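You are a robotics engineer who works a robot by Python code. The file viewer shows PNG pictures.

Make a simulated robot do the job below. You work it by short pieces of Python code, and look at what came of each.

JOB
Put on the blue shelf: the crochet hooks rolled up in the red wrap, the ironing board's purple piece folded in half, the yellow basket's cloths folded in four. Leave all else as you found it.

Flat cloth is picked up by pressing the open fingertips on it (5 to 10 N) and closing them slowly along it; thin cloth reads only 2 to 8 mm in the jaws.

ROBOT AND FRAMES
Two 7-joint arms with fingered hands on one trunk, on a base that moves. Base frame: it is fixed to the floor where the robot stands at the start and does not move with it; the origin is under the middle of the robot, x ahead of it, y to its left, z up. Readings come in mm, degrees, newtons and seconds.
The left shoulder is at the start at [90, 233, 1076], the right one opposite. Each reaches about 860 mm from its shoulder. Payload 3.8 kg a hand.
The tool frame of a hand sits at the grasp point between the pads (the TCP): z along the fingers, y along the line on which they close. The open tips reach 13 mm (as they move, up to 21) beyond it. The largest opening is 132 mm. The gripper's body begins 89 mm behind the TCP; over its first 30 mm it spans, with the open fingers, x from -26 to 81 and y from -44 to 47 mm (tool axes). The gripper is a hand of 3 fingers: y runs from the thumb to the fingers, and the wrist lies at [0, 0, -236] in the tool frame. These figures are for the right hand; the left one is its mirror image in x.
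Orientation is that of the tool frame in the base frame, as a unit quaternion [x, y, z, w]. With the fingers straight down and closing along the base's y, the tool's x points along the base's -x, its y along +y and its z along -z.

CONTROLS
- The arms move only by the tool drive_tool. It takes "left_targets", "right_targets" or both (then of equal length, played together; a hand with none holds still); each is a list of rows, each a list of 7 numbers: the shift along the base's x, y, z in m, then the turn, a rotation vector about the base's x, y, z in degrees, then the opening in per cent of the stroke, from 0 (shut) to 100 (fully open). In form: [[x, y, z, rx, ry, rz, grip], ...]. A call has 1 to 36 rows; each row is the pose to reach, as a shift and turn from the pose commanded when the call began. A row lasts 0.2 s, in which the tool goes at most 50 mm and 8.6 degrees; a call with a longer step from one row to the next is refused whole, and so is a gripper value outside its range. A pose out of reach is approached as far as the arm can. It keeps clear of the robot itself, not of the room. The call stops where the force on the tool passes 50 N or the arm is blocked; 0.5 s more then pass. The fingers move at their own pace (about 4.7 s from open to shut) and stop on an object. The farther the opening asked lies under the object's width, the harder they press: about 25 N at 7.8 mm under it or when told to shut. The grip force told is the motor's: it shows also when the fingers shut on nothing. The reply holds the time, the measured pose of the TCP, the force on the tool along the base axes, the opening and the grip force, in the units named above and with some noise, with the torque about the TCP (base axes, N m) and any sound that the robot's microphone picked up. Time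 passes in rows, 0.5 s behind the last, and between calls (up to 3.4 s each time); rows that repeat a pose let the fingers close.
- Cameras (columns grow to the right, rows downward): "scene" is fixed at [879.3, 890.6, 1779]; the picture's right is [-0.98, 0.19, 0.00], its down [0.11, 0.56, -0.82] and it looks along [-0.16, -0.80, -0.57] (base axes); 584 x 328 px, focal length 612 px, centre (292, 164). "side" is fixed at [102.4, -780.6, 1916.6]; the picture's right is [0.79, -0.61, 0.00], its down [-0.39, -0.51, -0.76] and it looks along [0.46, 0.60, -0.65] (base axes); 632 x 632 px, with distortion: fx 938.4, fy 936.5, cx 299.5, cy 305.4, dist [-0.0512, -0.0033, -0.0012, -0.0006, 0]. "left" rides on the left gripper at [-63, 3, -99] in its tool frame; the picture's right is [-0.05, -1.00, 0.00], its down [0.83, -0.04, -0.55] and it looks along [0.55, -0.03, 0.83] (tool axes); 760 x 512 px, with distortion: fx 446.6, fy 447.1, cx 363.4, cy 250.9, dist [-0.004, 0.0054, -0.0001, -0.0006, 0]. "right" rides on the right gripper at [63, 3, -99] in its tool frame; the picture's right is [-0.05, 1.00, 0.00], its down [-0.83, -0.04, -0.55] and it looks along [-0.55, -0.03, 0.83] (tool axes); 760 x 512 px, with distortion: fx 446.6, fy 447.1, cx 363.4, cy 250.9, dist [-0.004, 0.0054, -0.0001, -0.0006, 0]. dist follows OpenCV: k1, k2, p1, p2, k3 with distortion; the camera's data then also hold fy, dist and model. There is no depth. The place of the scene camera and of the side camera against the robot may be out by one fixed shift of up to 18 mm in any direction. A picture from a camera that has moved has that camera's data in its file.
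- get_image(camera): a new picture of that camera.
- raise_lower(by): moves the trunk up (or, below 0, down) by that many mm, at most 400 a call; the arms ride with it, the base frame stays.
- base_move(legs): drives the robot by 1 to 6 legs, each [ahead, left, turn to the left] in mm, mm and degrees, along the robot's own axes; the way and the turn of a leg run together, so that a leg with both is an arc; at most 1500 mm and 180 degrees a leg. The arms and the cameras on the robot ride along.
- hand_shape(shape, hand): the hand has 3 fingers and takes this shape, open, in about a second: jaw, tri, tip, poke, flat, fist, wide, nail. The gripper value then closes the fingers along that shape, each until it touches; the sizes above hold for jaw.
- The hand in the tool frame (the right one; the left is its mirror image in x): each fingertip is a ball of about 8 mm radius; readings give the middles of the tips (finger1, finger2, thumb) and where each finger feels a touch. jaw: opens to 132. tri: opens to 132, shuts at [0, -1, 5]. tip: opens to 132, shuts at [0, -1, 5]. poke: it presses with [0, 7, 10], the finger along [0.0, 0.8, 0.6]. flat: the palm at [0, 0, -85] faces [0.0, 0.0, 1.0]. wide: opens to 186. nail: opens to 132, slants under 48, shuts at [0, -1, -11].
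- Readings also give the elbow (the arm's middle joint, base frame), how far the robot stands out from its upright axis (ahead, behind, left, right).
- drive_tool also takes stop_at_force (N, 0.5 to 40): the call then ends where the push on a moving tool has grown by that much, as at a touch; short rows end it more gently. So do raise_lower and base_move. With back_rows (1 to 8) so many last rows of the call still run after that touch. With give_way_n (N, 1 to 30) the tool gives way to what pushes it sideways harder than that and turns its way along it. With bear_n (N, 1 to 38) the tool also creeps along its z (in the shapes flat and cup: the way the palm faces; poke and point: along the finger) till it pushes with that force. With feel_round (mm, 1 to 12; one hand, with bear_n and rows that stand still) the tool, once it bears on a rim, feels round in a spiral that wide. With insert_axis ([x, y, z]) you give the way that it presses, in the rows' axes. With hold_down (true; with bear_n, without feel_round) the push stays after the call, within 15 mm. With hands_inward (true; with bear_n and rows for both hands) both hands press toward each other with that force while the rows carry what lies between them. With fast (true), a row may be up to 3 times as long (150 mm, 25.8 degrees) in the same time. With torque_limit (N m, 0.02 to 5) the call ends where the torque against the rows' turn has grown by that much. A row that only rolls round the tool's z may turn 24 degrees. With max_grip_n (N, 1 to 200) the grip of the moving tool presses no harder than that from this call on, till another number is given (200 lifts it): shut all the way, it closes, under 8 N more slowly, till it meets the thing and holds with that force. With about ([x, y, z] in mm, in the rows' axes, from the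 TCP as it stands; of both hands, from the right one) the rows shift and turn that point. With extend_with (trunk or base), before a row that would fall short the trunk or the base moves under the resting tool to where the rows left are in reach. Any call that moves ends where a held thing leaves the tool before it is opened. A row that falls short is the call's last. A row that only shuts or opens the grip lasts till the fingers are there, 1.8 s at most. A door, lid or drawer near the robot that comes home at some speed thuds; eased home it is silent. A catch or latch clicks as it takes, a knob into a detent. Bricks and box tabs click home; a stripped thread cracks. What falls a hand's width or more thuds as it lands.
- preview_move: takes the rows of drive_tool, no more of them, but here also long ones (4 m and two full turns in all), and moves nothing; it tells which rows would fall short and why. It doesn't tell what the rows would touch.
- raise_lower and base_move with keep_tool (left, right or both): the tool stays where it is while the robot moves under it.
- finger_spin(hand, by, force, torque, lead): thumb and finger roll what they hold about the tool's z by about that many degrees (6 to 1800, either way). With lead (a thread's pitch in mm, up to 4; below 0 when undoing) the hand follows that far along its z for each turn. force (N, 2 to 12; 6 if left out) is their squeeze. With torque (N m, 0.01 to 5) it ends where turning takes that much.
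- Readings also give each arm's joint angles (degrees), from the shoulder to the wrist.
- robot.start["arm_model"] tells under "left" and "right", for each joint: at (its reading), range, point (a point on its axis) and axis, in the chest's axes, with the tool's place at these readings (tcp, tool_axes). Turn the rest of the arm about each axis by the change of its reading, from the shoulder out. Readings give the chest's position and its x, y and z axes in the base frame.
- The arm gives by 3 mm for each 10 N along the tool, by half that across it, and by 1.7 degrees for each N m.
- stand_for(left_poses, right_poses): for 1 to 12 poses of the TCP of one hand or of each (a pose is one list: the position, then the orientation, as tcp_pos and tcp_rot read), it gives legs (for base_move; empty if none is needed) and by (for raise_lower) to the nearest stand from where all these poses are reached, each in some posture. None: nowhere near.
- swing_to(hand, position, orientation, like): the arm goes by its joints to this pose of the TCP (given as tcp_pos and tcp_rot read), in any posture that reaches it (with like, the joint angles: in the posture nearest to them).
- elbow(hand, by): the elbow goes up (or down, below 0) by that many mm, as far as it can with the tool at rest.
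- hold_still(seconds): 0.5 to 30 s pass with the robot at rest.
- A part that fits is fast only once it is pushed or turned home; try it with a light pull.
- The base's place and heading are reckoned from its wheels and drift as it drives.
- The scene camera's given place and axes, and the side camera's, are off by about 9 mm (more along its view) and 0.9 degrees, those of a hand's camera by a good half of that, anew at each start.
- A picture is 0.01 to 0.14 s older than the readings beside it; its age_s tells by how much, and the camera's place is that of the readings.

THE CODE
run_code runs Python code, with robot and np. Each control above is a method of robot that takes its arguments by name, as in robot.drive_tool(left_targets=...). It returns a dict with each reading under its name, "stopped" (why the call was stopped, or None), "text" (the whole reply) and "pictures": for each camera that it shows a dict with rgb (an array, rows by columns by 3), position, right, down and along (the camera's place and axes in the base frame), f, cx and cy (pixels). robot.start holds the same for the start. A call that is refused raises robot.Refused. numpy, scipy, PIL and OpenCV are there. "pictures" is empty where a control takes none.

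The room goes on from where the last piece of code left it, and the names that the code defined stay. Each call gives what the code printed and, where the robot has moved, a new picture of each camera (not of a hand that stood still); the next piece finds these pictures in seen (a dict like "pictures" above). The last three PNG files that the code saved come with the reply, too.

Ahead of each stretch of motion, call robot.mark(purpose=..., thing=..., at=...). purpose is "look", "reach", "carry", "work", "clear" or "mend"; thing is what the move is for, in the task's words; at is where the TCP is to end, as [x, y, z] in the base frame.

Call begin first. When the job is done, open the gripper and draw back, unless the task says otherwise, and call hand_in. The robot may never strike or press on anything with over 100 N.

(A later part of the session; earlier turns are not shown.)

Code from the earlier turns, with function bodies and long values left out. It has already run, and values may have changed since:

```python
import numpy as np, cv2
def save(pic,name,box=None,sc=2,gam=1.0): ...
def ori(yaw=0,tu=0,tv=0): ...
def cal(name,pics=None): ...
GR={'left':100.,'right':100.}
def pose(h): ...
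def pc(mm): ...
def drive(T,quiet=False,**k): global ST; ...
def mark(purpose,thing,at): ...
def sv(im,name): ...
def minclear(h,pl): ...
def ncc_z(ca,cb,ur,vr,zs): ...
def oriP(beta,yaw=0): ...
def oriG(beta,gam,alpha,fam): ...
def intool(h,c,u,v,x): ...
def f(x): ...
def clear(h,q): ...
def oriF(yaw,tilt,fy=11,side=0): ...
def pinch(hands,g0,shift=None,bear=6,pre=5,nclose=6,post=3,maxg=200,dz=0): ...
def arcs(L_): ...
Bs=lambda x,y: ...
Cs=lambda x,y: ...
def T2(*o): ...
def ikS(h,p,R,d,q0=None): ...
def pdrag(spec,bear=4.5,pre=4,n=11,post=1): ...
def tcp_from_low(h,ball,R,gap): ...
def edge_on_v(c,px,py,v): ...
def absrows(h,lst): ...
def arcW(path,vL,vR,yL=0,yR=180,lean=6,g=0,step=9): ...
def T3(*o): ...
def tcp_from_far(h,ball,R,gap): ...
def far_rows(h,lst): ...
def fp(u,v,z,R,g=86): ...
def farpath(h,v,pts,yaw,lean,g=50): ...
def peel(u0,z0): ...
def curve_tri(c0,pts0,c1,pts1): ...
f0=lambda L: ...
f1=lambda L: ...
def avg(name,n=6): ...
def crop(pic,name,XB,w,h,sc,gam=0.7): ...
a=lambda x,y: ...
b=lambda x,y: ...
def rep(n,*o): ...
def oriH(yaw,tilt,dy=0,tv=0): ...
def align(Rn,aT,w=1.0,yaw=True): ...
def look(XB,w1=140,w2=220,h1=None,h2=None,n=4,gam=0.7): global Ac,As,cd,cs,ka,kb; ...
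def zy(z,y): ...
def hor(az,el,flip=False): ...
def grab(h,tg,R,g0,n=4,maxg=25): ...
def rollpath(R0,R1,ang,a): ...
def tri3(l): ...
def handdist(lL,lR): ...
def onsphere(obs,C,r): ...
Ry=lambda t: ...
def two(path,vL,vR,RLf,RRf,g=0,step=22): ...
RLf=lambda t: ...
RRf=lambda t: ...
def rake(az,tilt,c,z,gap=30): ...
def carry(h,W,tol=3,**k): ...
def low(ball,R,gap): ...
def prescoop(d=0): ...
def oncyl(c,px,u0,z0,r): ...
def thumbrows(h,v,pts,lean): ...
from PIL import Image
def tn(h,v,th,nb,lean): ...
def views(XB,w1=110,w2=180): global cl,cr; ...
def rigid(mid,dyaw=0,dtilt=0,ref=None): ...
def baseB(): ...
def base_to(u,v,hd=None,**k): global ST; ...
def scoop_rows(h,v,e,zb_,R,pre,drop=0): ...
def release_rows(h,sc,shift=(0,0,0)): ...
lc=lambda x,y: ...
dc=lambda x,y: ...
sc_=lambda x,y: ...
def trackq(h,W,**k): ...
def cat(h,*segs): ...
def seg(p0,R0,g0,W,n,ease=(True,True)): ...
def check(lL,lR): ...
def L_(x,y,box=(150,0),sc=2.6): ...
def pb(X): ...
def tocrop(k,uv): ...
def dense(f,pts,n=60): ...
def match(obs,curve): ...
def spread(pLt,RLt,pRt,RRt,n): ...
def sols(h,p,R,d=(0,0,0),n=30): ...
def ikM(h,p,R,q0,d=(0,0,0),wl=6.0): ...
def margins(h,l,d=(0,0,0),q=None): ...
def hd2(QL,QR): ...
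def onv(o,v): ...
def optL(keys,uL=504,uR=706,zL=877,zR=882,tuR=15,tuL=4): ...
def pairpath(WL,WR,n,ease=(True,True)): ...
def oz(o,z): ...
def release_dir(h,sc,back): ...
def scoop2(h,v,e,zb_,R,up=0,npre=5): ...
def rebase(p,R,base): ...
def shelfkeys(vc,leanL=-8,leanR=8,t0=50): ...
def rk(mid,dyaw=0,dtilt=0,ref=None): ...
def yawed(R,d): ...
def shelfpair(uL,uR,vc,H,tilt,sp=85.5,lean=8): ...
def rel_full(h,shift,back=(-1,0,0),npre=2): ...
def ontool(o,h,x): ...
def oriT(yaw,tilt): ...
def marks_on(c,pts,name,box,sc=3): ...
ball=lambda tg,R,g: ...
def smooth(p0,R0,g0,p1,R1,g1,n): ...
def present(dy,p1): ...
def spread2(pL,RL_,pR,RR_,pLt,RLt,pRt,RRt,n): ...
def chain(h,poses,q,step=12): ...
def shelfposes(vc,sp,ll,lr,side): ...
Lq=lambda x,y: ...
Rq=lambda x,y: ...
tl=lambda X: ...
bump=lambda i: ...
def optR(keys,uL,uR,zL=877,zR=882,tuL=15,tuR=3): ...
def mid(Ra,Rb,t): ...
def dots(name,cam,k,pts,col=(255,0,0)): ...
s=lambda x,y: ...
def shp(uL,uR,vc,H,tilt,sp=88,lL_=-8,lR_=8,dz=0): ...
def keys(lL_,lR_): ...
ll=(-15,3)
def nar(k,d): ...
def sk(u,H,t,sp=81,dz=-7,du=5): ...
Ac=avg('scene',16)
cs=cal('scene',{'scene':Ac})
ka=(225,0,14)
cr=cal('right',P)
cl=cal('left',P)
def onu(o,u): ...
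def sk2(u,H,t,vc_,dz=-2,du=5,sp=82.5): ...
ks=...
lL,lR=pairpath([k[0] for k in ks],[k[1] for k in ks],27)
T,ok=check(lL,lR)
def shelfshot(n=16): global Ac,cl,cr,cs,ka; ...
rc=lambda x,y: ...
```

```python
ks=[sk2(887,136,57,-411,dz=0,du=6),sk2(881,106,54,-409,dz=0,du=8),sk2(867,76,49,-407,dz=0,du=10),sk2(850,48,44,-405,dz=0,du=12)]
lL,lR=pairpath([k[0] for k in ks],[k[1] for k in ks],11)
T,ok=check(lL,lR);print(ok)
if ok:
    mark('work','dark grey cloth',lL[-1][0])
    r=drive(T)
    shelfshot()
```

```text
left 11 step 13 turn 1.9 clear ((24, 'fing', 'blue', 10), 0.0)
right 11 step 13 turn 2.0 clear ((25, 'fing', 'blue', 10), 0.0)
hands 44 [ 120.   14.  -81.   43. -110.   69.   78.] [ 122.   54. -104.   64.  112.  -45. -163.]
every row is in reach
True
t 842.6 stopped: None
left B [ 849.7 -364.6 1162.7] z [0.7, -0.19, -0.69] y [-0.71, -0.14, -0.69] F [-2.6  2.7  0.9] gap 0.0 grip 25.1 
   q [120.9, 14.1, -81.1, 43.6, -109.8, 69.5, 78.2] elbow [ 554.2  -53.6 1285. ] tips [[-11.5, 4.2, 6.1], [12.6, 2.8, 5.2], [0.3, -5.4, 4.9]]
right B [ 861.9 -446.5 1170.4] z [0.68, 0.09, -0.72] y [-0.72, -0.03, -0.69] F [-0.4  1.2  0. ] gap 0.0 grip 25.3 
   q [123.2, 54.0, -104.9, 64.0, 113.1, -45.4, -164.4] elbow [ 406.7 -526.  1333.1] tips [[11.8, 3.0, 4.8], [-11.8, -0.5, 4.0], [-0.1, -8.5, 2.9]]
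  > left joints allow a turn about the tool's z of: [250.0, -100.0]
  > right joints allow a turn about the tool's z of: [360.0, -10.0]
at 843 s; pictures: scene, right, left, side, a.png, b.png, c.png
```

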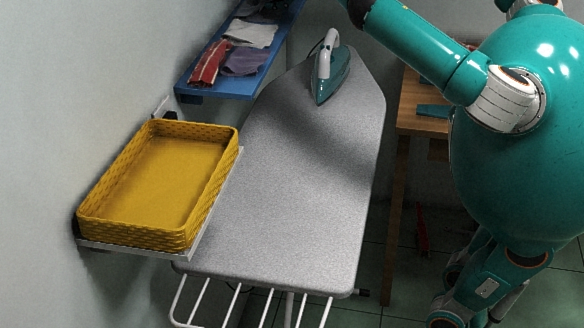

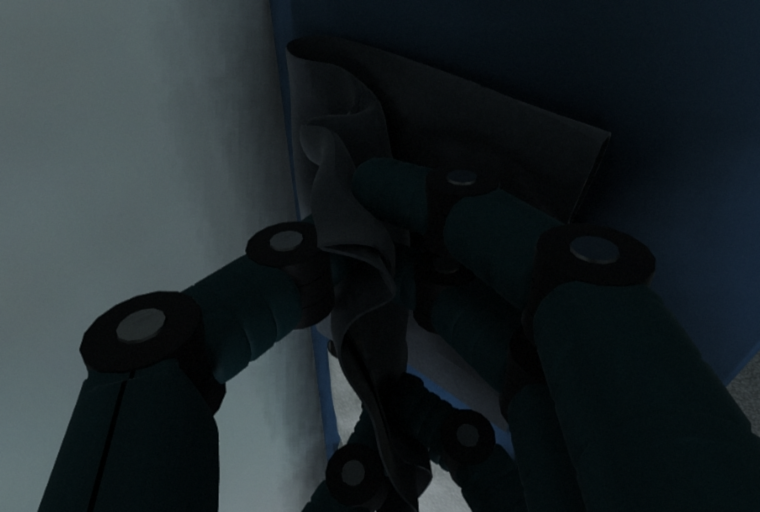

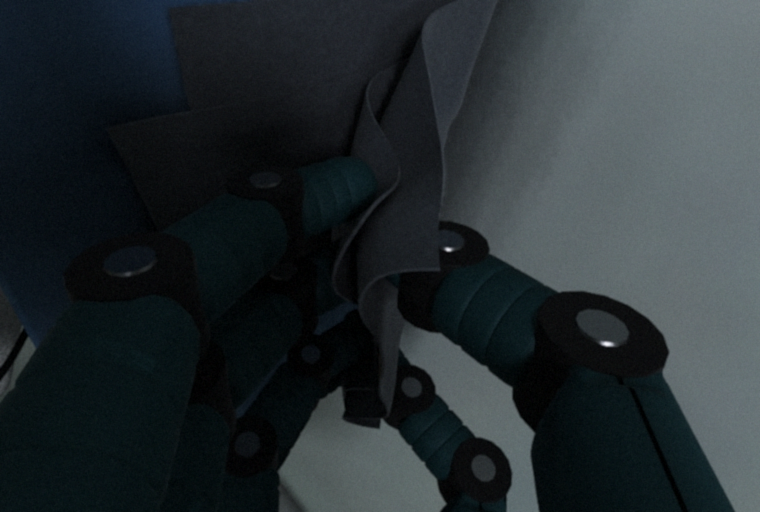

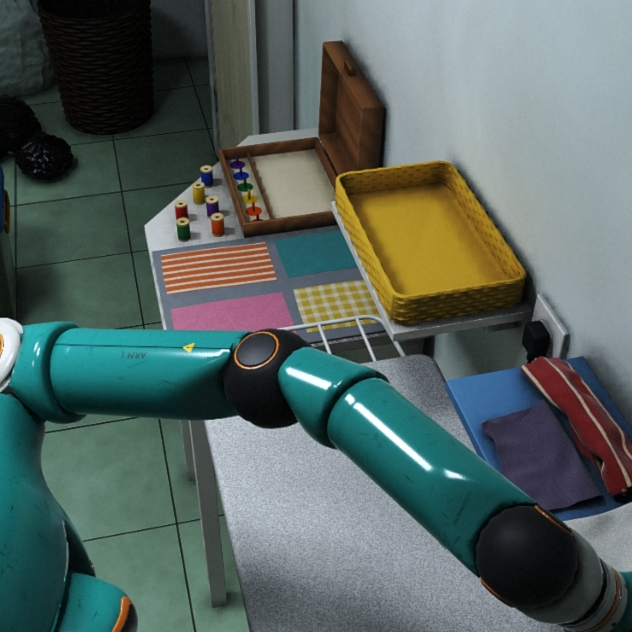

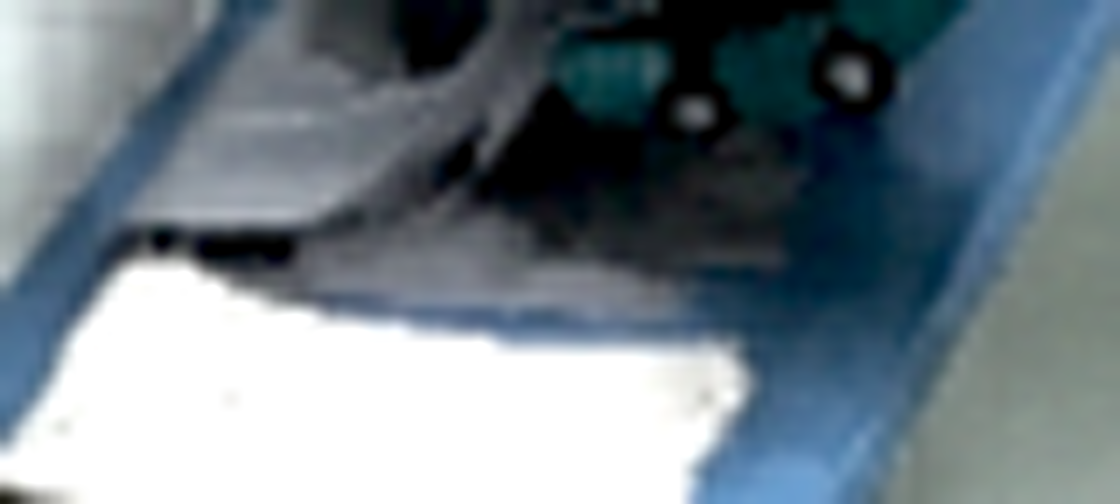

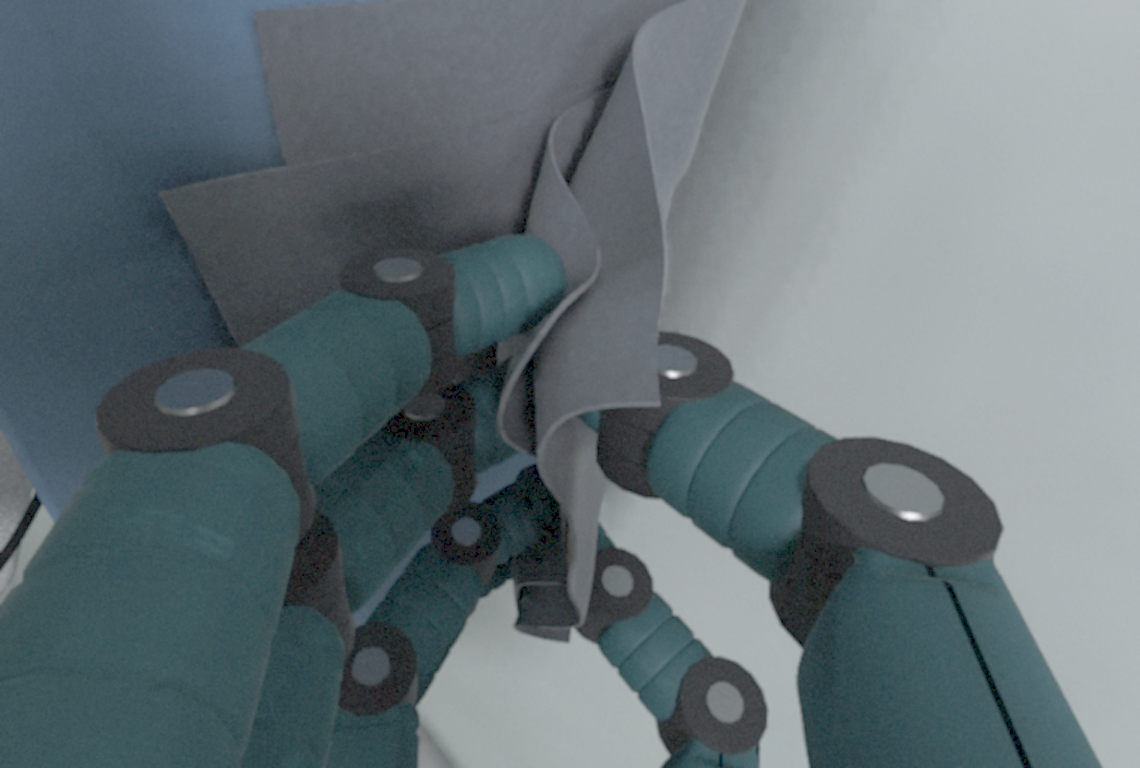

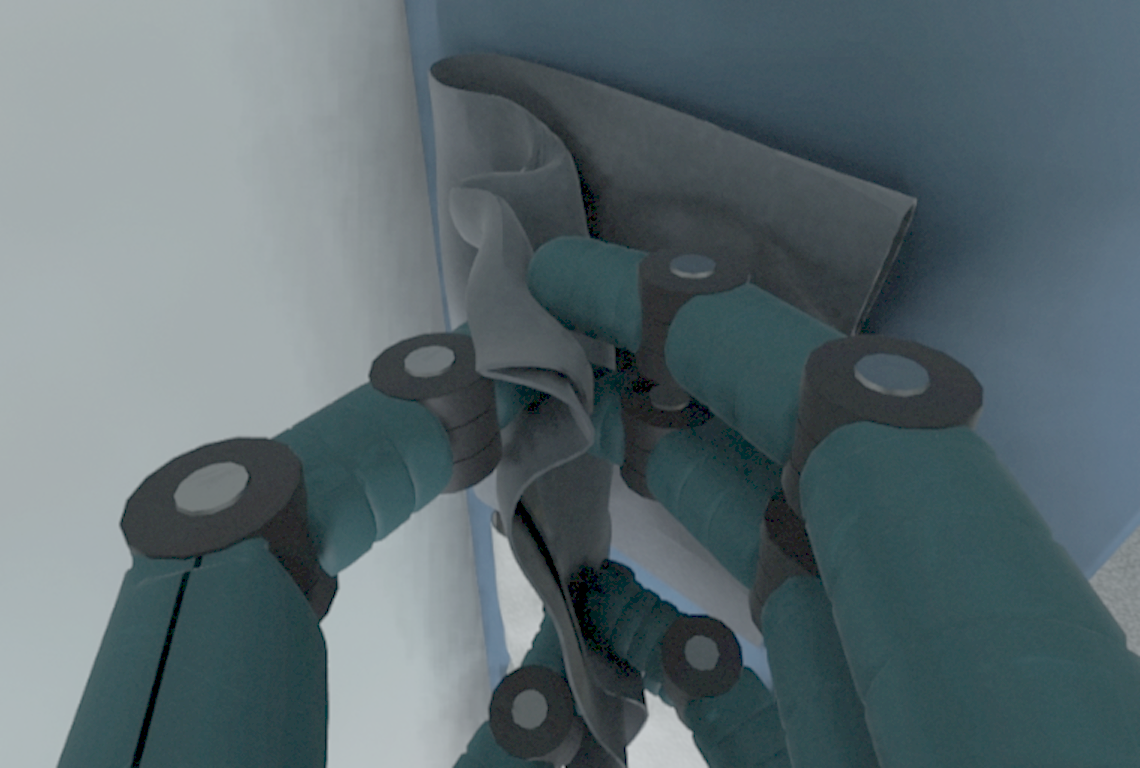

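```python
lc=lambda x,y:(cl,x/1.5,y/1.5);rc=lambda x,y:(cr,x/1.5,y/1.5)
print('L1 corner',oz(lc(255,12),1115),'L2 corner',oz(lc(161,193),1117),'L2 end',oz(lc(240,345),1117),'L2 edge',oz(lc(420,142),1117),oz(lc(600,88),1117),'L1 edge',oz(lc(370,2),1115))
print('R fold corner',oz(rc(915,200),1132),oz(rc(915,200),1138),'end',oz(rc(858,333),1128),'fold edge',oz(rc(720,127),1128),oz(rc(520,57),1128),'back corner',oz(rc(431,70),1135))
print('wall R',oz(rc(412,70),1122),'shelf edge R',oz(rc(1100,560),1122),'L1 edge in R',oz(rc(615,552),1123),oz(rc(760,645),1123))
print('shelf edge L',oz(lc(20,450),1114))
# pinched corners
print('L4 corner',T3(lc(659,405),rc(628,760)),'fold top corner',T3(rc(478,371),lc(570,640)))
print('scene back corner',oz(a(120,228),1135),oz(a(120,228),1142))
```

```text
L1 corner [ 826.4 -324.1 1115. ] L2 corner [ 808.2 -347.1 1117. ] L2 end [ 815.5 -381.6 1117. ] L2 edge [ 855.  -348.4 1117. ] [ 905.5 -345.2 1117. ] L1 edge [ 845.2 -323.9 1115. ]
R fold corner [ 822.8 -471.4 1132. ] [ 821.4 -474.  1138. ] end [ 825.4 -443.5 1128. ] fold edge [ 859.1 -473.3 1128. ] [ 909.5 -477.4 1128. ] back corner [ 932.1 -472.5 1135. ]
wall R [ 957.3 -465.6 1122. ] shelf edge R [ 776.7 -414.4 1122. ] L1 edge in R [ 878.9 -323.5 1123. ] [ 824.8 -328.1 1123. ]
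shelf edge L [ 778.2 -389.5 1114. ]
L4 corner (array([ 834.1, -345.2, 1185.5]), [6.0, 6.0]) fold top corner (array([ 859.9, -452.7, 1187.1]), [1.5, 1.5])
scene back corner [ 934.9 -321.1 1135. ] [ 929.5 -304.6 1142. ]
at 843 s; pictures: none, as the robot has not moved
```

```python
ks=[sk2(841,36,42,-403,dz=0,du=8,sp=83),sk2(834,26,40,-402,dz=1,du=5,sp=84)]
lL,lR=pairpath([k[0] for k in ks],[k[1] for k in ks],5)
T,ok=check(lL,lR);print(ok)
if ok:
    mark('work','dark grey cloth',lL[-1][0])
    r=drive(T)
    shelfshot()
```

```text
left 5 step 8 turn 1.6 clear ((7, 'fing', 'blue', 4), 0.0)
right 5 step 9 turn 1.4 clear ((8, 'fing', 'blue', 4), 0.0)
hands 44 [ 118.   19.  -80.   52. -108.   69.   78.] [ 126.   55. -109.   71.  110.  -46. -155.]
every row is in reach
True
t 844.0 stopped: None
left B [ 834.8 -360.1 1139.3] z [0.63, -0.24, -0.74] y [-0.77, -0.08, -0.63] F [-2.4  2.9  0.9] gap 0.0 grip 24.5 
   q [118.4, 18.5, -79.7, 51.8, -107.7, 69.2, 77.4] elbow [ 568.9  -29.6 1279.1] tips [[-11.5, 4.2, 6.1], [12.3, 1.5, 5.4], [0.3, -5.4, 4.9]]
right B [ 839.3 -443.6 1148.7] z [0.65, 0.05, -0.76] y [-0.76, 0.02, -0.64] F [-0.1  1.  -0.1] gap 0.0 grip 25.3 
   q [125.2, 55.7, -108.2, 71.1, 109.4, -46.1, -154.5] elbow [ 397.7 -530.  1340.9] tips [[11.8, 3.0, 4.8], [-11.8, -0.5, 4.0], [-0.1, -8.5, 2.9]]
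  > left joints allow a turn about the tool's z of: [250.0, -100.0]
  > right joints allow a turn about the tool's z of: [350.0, -20.0]
at 844 s; pictures: scene, right, left, side, a.png, b.png, c.png
```

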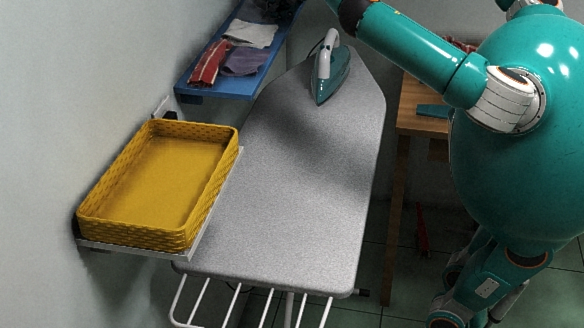

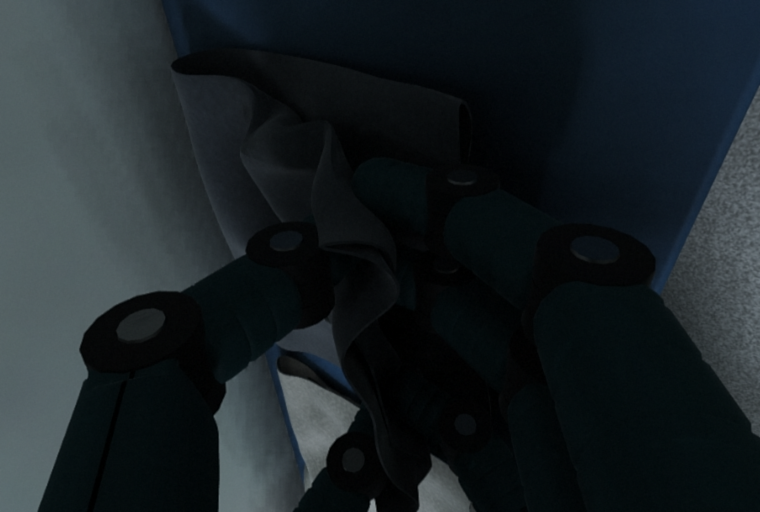

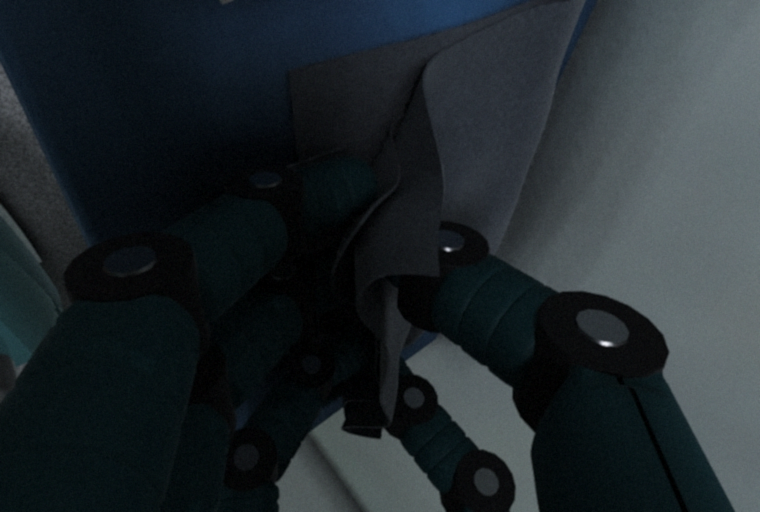

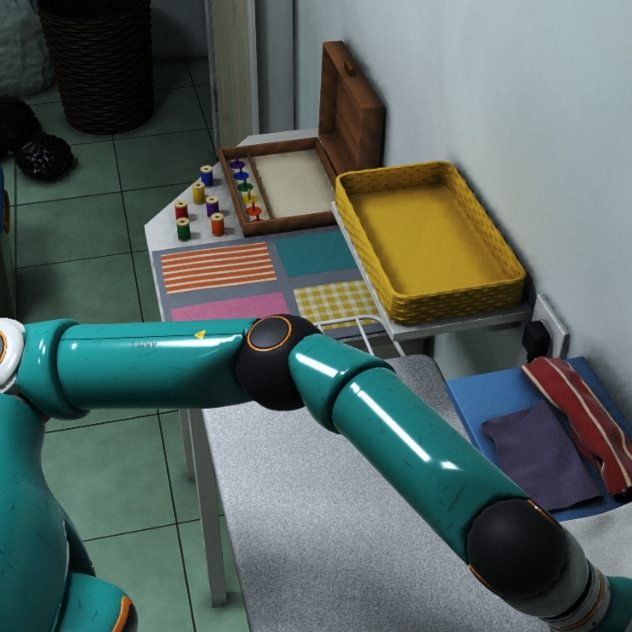

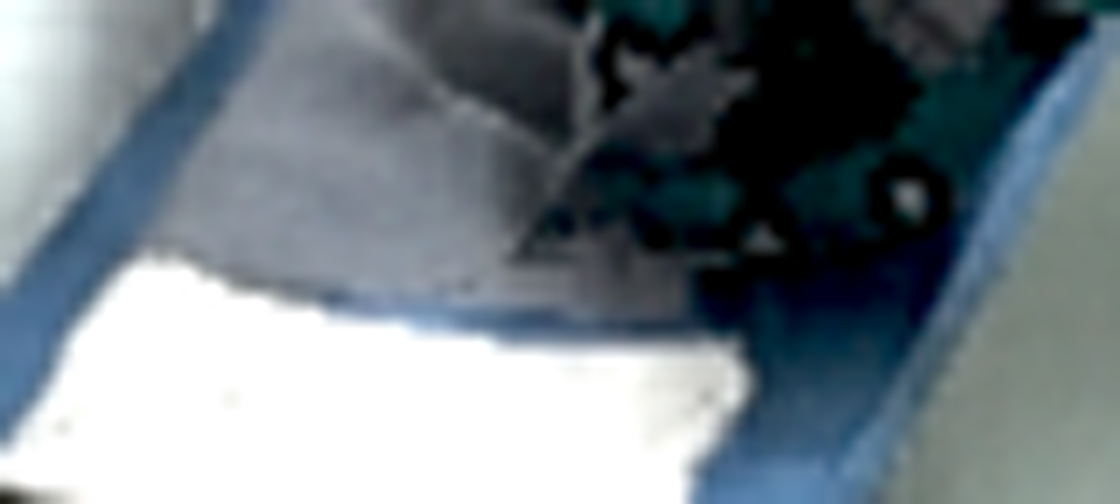

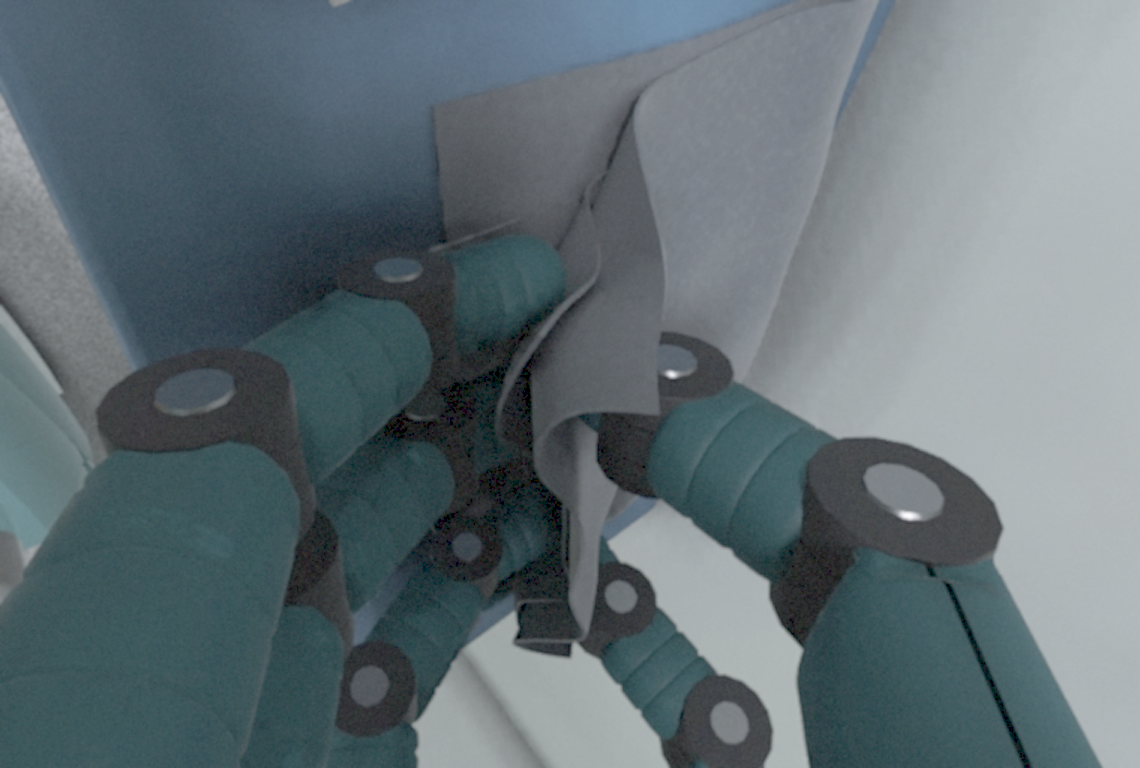

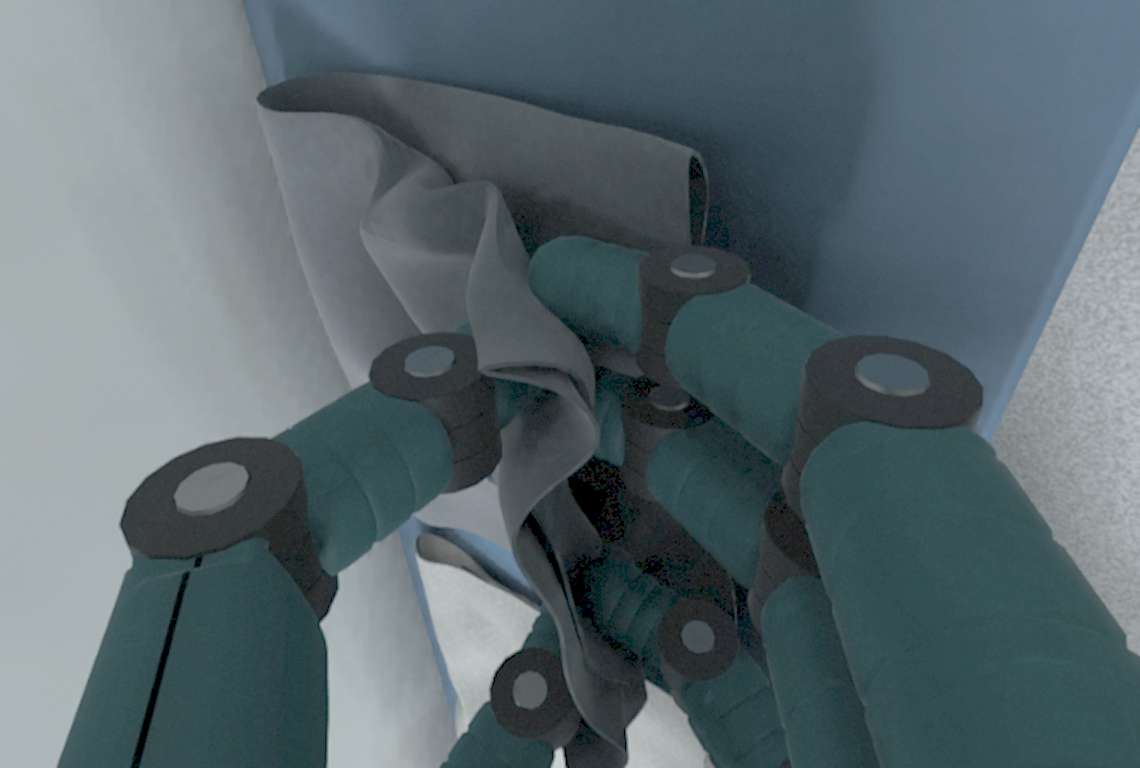

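```python
print('L1 corner',oz(lc(434,106),1115),'L4 touch',oz(lc(640,100),1120),'back',oz(lc(868,3),1122),oz(lc(835,130),1124),oz(lc(750,380),1126))
print('R fold corner',oz(rc(695,152),1134),'back corner',oz(rc(258,98),1135),'top fold edge',oz(rc(360,120),1138),oz(rc(490,185),1145),'ridge',oz(rc(362,232),1150),'lower fold edge',oz(rc(530,105),1130))
lL=rel_full('left',[-3,-2,0]);lR=rel_full('right',[-9,-4,0])
T,ok=check(lL,lR);print(ok,lL[-1][0].round(),lR[-1][0].round())
```

```text
L1 corner [ 826.8 -325.  1115. ] L4 touch [ 866.4 -329.8 1120. ] back [ 931.3 -320.6 1122. ] [ 939.6 -350.5 1124. ] [ 964.  -458.3 1126. ]
R fold corner [ 821.9 -475.2 1134. ] back corner [ 940.1 -470.2 1135. ] top fold edge [ 895.9 -471.4 1138. ] [ 853.4 -468.2 1145. ] ridge [ 886.6 -453.9 1150. ] lower fold edge [ 856.5 -476.8 1130. ]
left 13 step 13 turn 0.0 clear ((7, 'fing', 'blue', 0), 0.0)
right 13 step 13 turn 0.0 clear ((8, 'fing', 'blue', 0), 0.0)
hands 46 [ 125.   20.  -77.   55. -104.   76.   78.] [ 133.   62. -107.   77.  111.  -53. -154.]
every row is in reach
True [ 797. -360. 1209.] [ 795. -448. 1219.]
at 844 s; pictures: scene, side
```

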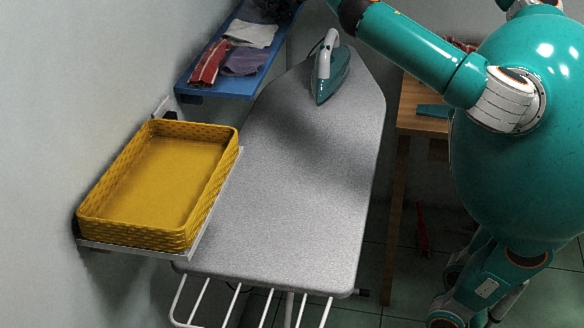

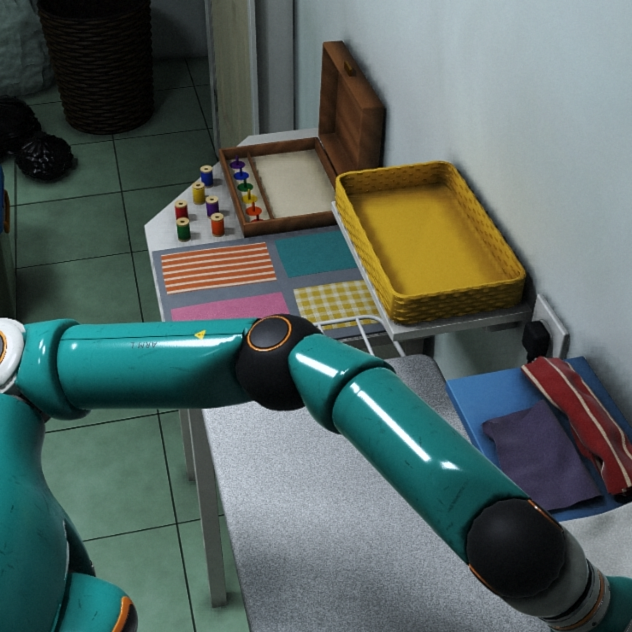

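```python
lL=rel_full('left',[-1,-1,0],npre=1);lR=rel_full('right',[-5,-3,0],npre=1)
T,ok=check(lL,lR)
if ok:
    mark('clear','dark grey cloth',lL[-1][0])
    r=drive(T)
    shelfshot()
```

```text
left 12 step 13 turn 0.0 clear ((7, 'fing', 'blue', 0), 0.0)
right 12 step 13 turn 0.0 clear ((8, 'fing', 'blue', 0), 0.0)
hands 47 [ 125.   20.  -77.   55. -104.   76.   78.] [ 133.   62. -107.   76.  111.  -54. -154.]
every row is in reach
t 846.8 stopped: None
left B [ 798.6 -358.4 1209.3] z [0.63, -0.24, -0.74] y [-0.77, -0.09, -0.63] F [-2.5  3.   0.8] gap 50.0 grip 0.0 
   q [124.3, 20.5, -76.9, 54.6, -104.3, 75.9, 77.8] elbow [ 554.8  -25.1 1320. ] tips [[-12.2, 33.0, 5.2], [12.0, 33.0, 5.3], [0.2, -34.2, 3.7]]
right B [ 799.1 -447.6 1219.2] z [0.64, 0.05, -0.76] y [-0.76, 0.02, -0.64] F [-0.4  1.  -0.2] gap 49.6 grip 0.2 
   q [131.5, 61.5, -105.9, 75.4, 110.6, -53.8, -154.7] elbow [ 361.5 -542.3 1372. ] tips [[11.6, 33.3, 4.5], [-12.2, 32.8, 4.5], [-0.3, -33.5, 3.9]]
  > left joints allow a turn about the tool's z of: [250.0, -100.0]
  > right joints allow a turn about the tool's z of: [340.0, -20.0]
at 847 s; pictures: scene, right, left, side, a.png, b.png, c.png
```

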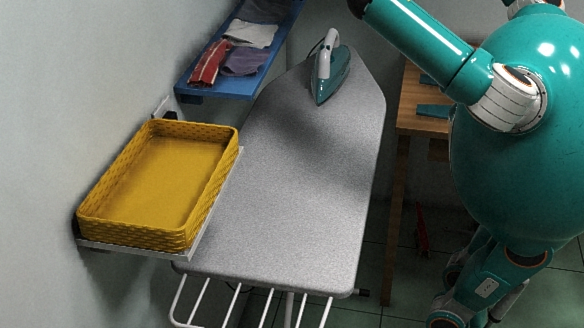

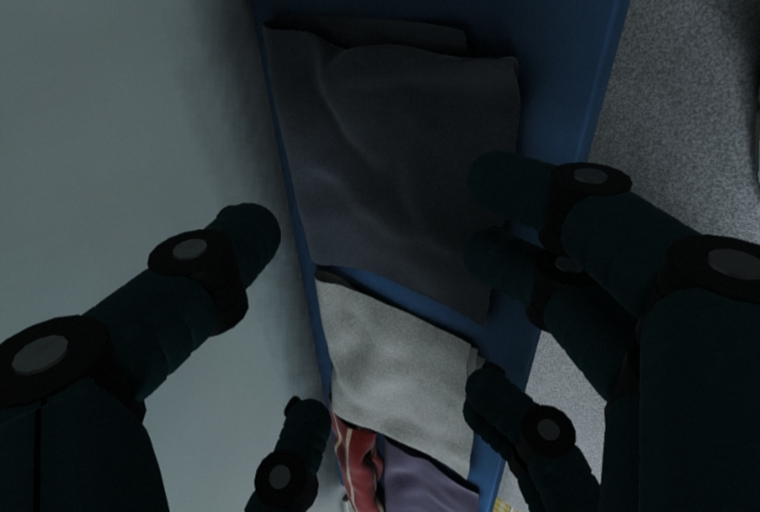

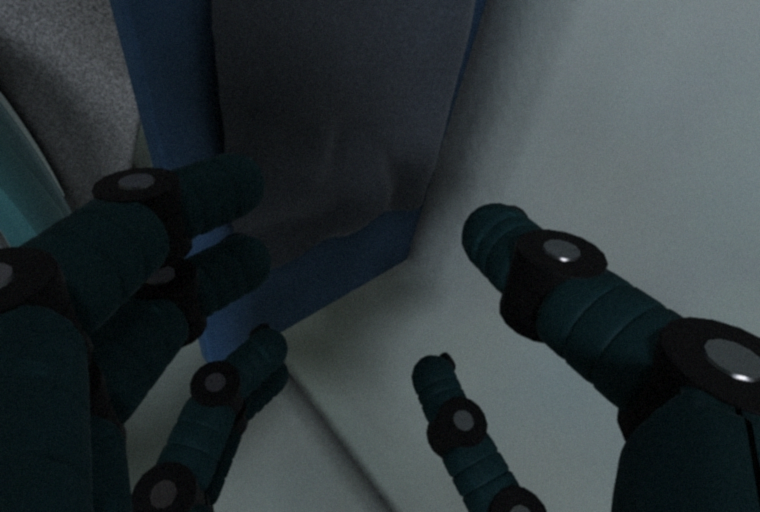

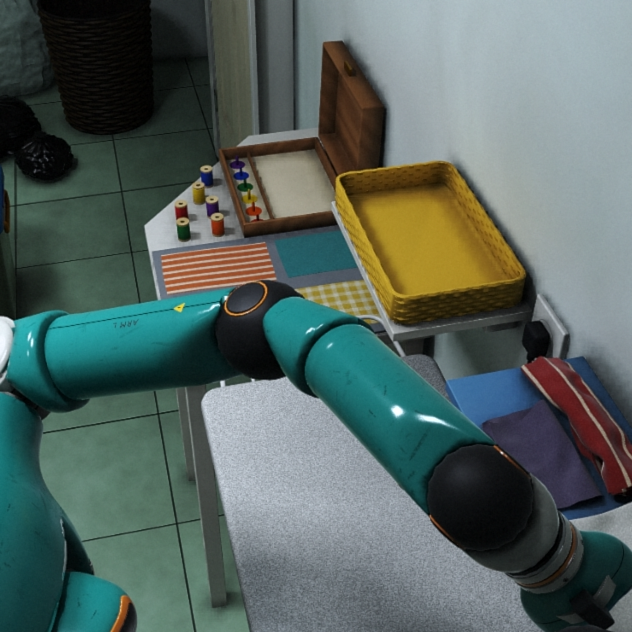

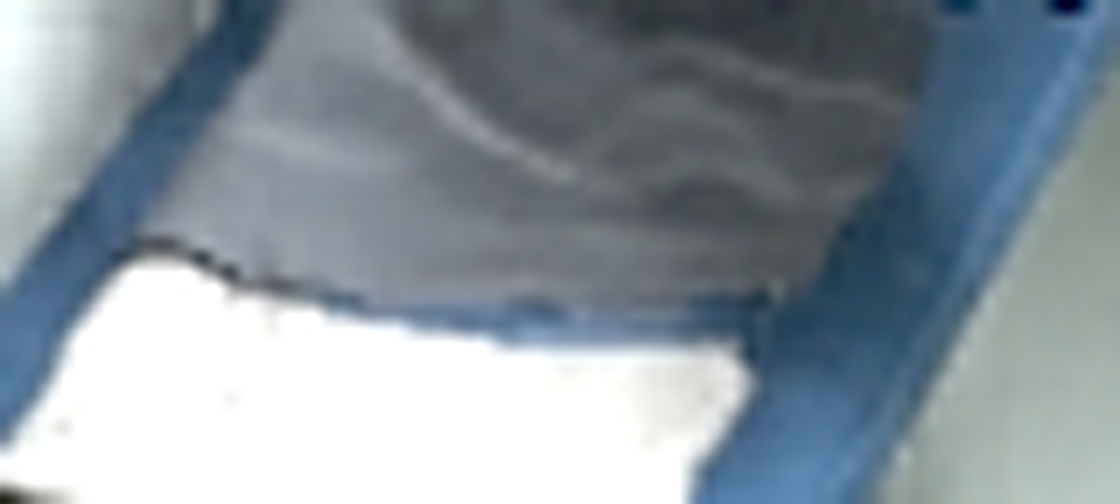

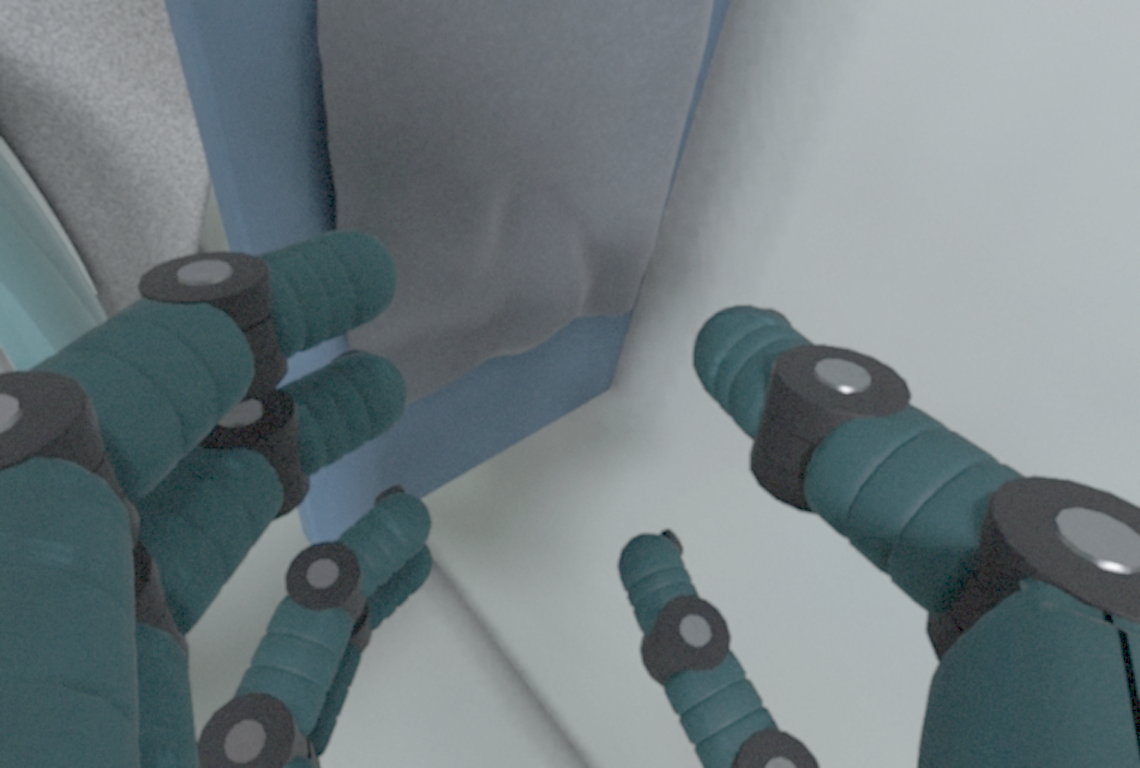

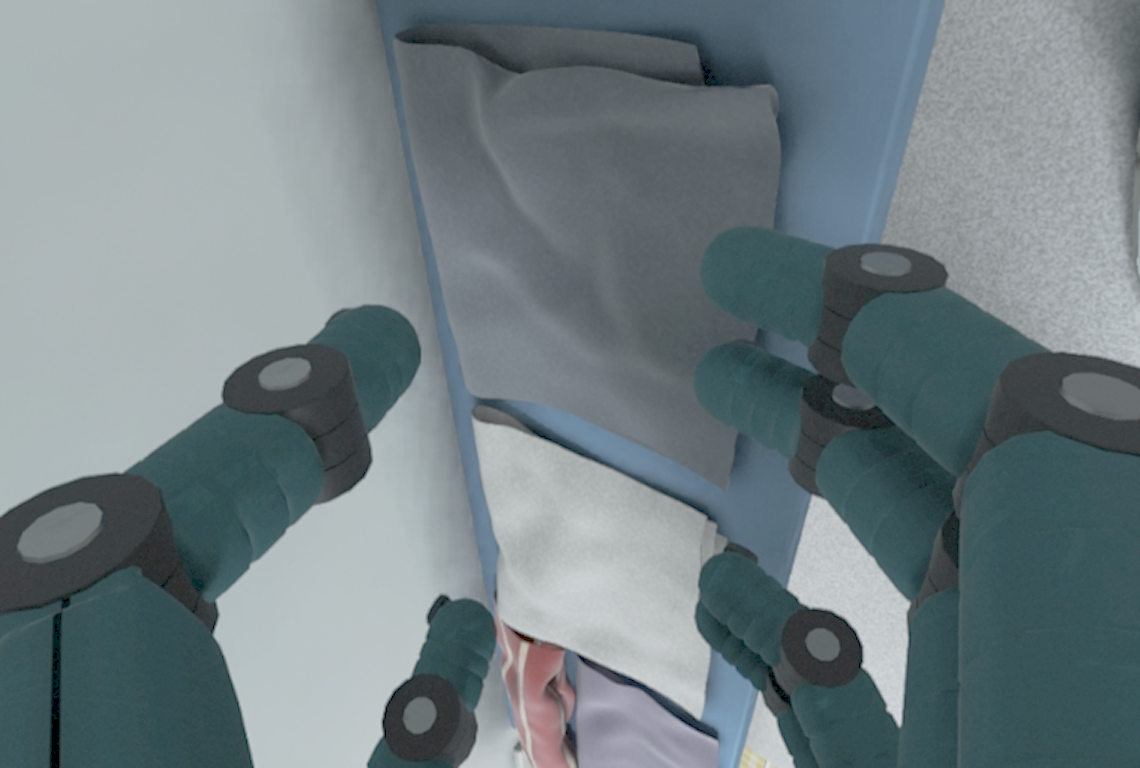

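```python
for nm,p,z in [('top fold corner',(775,88),1134),('lower fold corner',(697,44),1128),('back right',(396,38),1134),('back left',(468,394),1130),('top free corner',(726,488),1127),('front mid',(772,230),1128),('shelf edge',(900,150),1122),('light FR',(708,513),1130),('light BR',(474,415),1135),('light FL',(704,705),1128),('light BL',(499,622),1135)]: print(nm,oz(rc(*p),z))
print('scene free corner',oz(a(778,305),1126),'back left',oz(a(140,232),1130))
print('tri top free',T3(rc(726,488),a(778,305)))
```

```text
top fold corner [ 800.5 -469.6 1134. ]
lower fold corner [ 824.3 -476.1 1128. ]
back right [ 933.4 -472.2 1134. ]
back left [ 935.  -316.3 1130. ]
top free corner [ 802.9 -330.2 1127. ]
front mid [ 798.9 -432.4 1128. ]
shelf edge [ 773.8 -455.8 1122. ]
light FR [ 807.5 -316.6 1130. ]
light BR [ 927.2 -310.4 1135. ]
light FL [ 799.6 -178.8 1128. ]
light BL [ 939.7 -128.5 1135. ]
scene free corner [ 807.6 -331.  1126. ] back left [ 934.4 -331.8 1130. ]
tri top free (array([ 805.3, -328.5, 1126.3]), [1.9, 1.9])
at 847 s; pictures: none, as the robot has not moved
```

```python
pL,RL_=pose('left');pR,RR_=pose('right')
n=14
sL=seg(pL,RL_,GR['left'],[([735,-335,1245],None,pc(80)),([610,-235,1260],yawed(ori(180,35,-8),-8),100)],n)
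sR=seg(pR,RR_,GR['right'],[([735,-448,1255],None,pc(80)),([600,-440,1270],yawed(ori(180,35,4),-8),100)],n)
T,ok=check(sL,sR);print(ok)
if ok:
    mark('clear','dark grey cloth',sL[-1][0])
    r=drive(T)
    P={h:avg(h,5) for h in('left','right')};cr=cal('right',P);cl=cal('left',P)
    save(P['left'],'b.png',sc=1.5,gam=0.55);save(P['right'],'c.png',sc=1.5,gam=0.5)
    As=avg('side',4);save(As,'a.png',box=(430,330,632,632),sc=4,gam=0.7)
```

```text
left 14 step 20 turn 1.2 clear ((82, 'fing', 'blue', 0), 0.0)
right 14 step 17 turn 1.1 clear ((82, 'fing', 'blue', 0), 0.0)
hands 53 [132.  44. -67. 103. -88.  95.  95.] [ 153.   85. -107.  110.  109.  -73. -132.]
every row is in reach
True
t 850.0 stopped: None
left B [ 609.8 -234.9 1259.3] z [0.55, -0.21, -0.81] y [-0.82, 0.08, -0.57] F [-2.2  3.   0.6] gap 131.7 grip 0.0 
   q [132.1, 43.9, -67.3, 102.5, -87.5, 95.3, 95.2] elbow [ 548.5   98.8 1387.7] tips [[-12.1, 73.5, 5.4], [11.6, 74.1, 4.9], [0.6, -74.3, 3.4]]
right B [ 600.3 -439.4 1269.5] z [0.58, -0.02, -0.82] y [-0.81, 0.13, -0.57] F [-0.3  0.6 -0.1] gap 132.0 grip 0.1 
   q [150.7, 85.1, -103.7, 110.3, 107.9, -74.0, -131.7] elbow [ 226.4 -600.6 1388.1] tips [[12.3, 73.3, 5.5], [-12.1, 73.9, 5.2], [0.2, -74.6, 3.0]]
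  > left joints allow a turn about the tool's z of: [260.0, -80.0]
  > right joints allow a turn about the tool's z of: [300.0, -40.0]
at 850 s; pictures: scene, right, left, side, b.png, c.png, a.png
```

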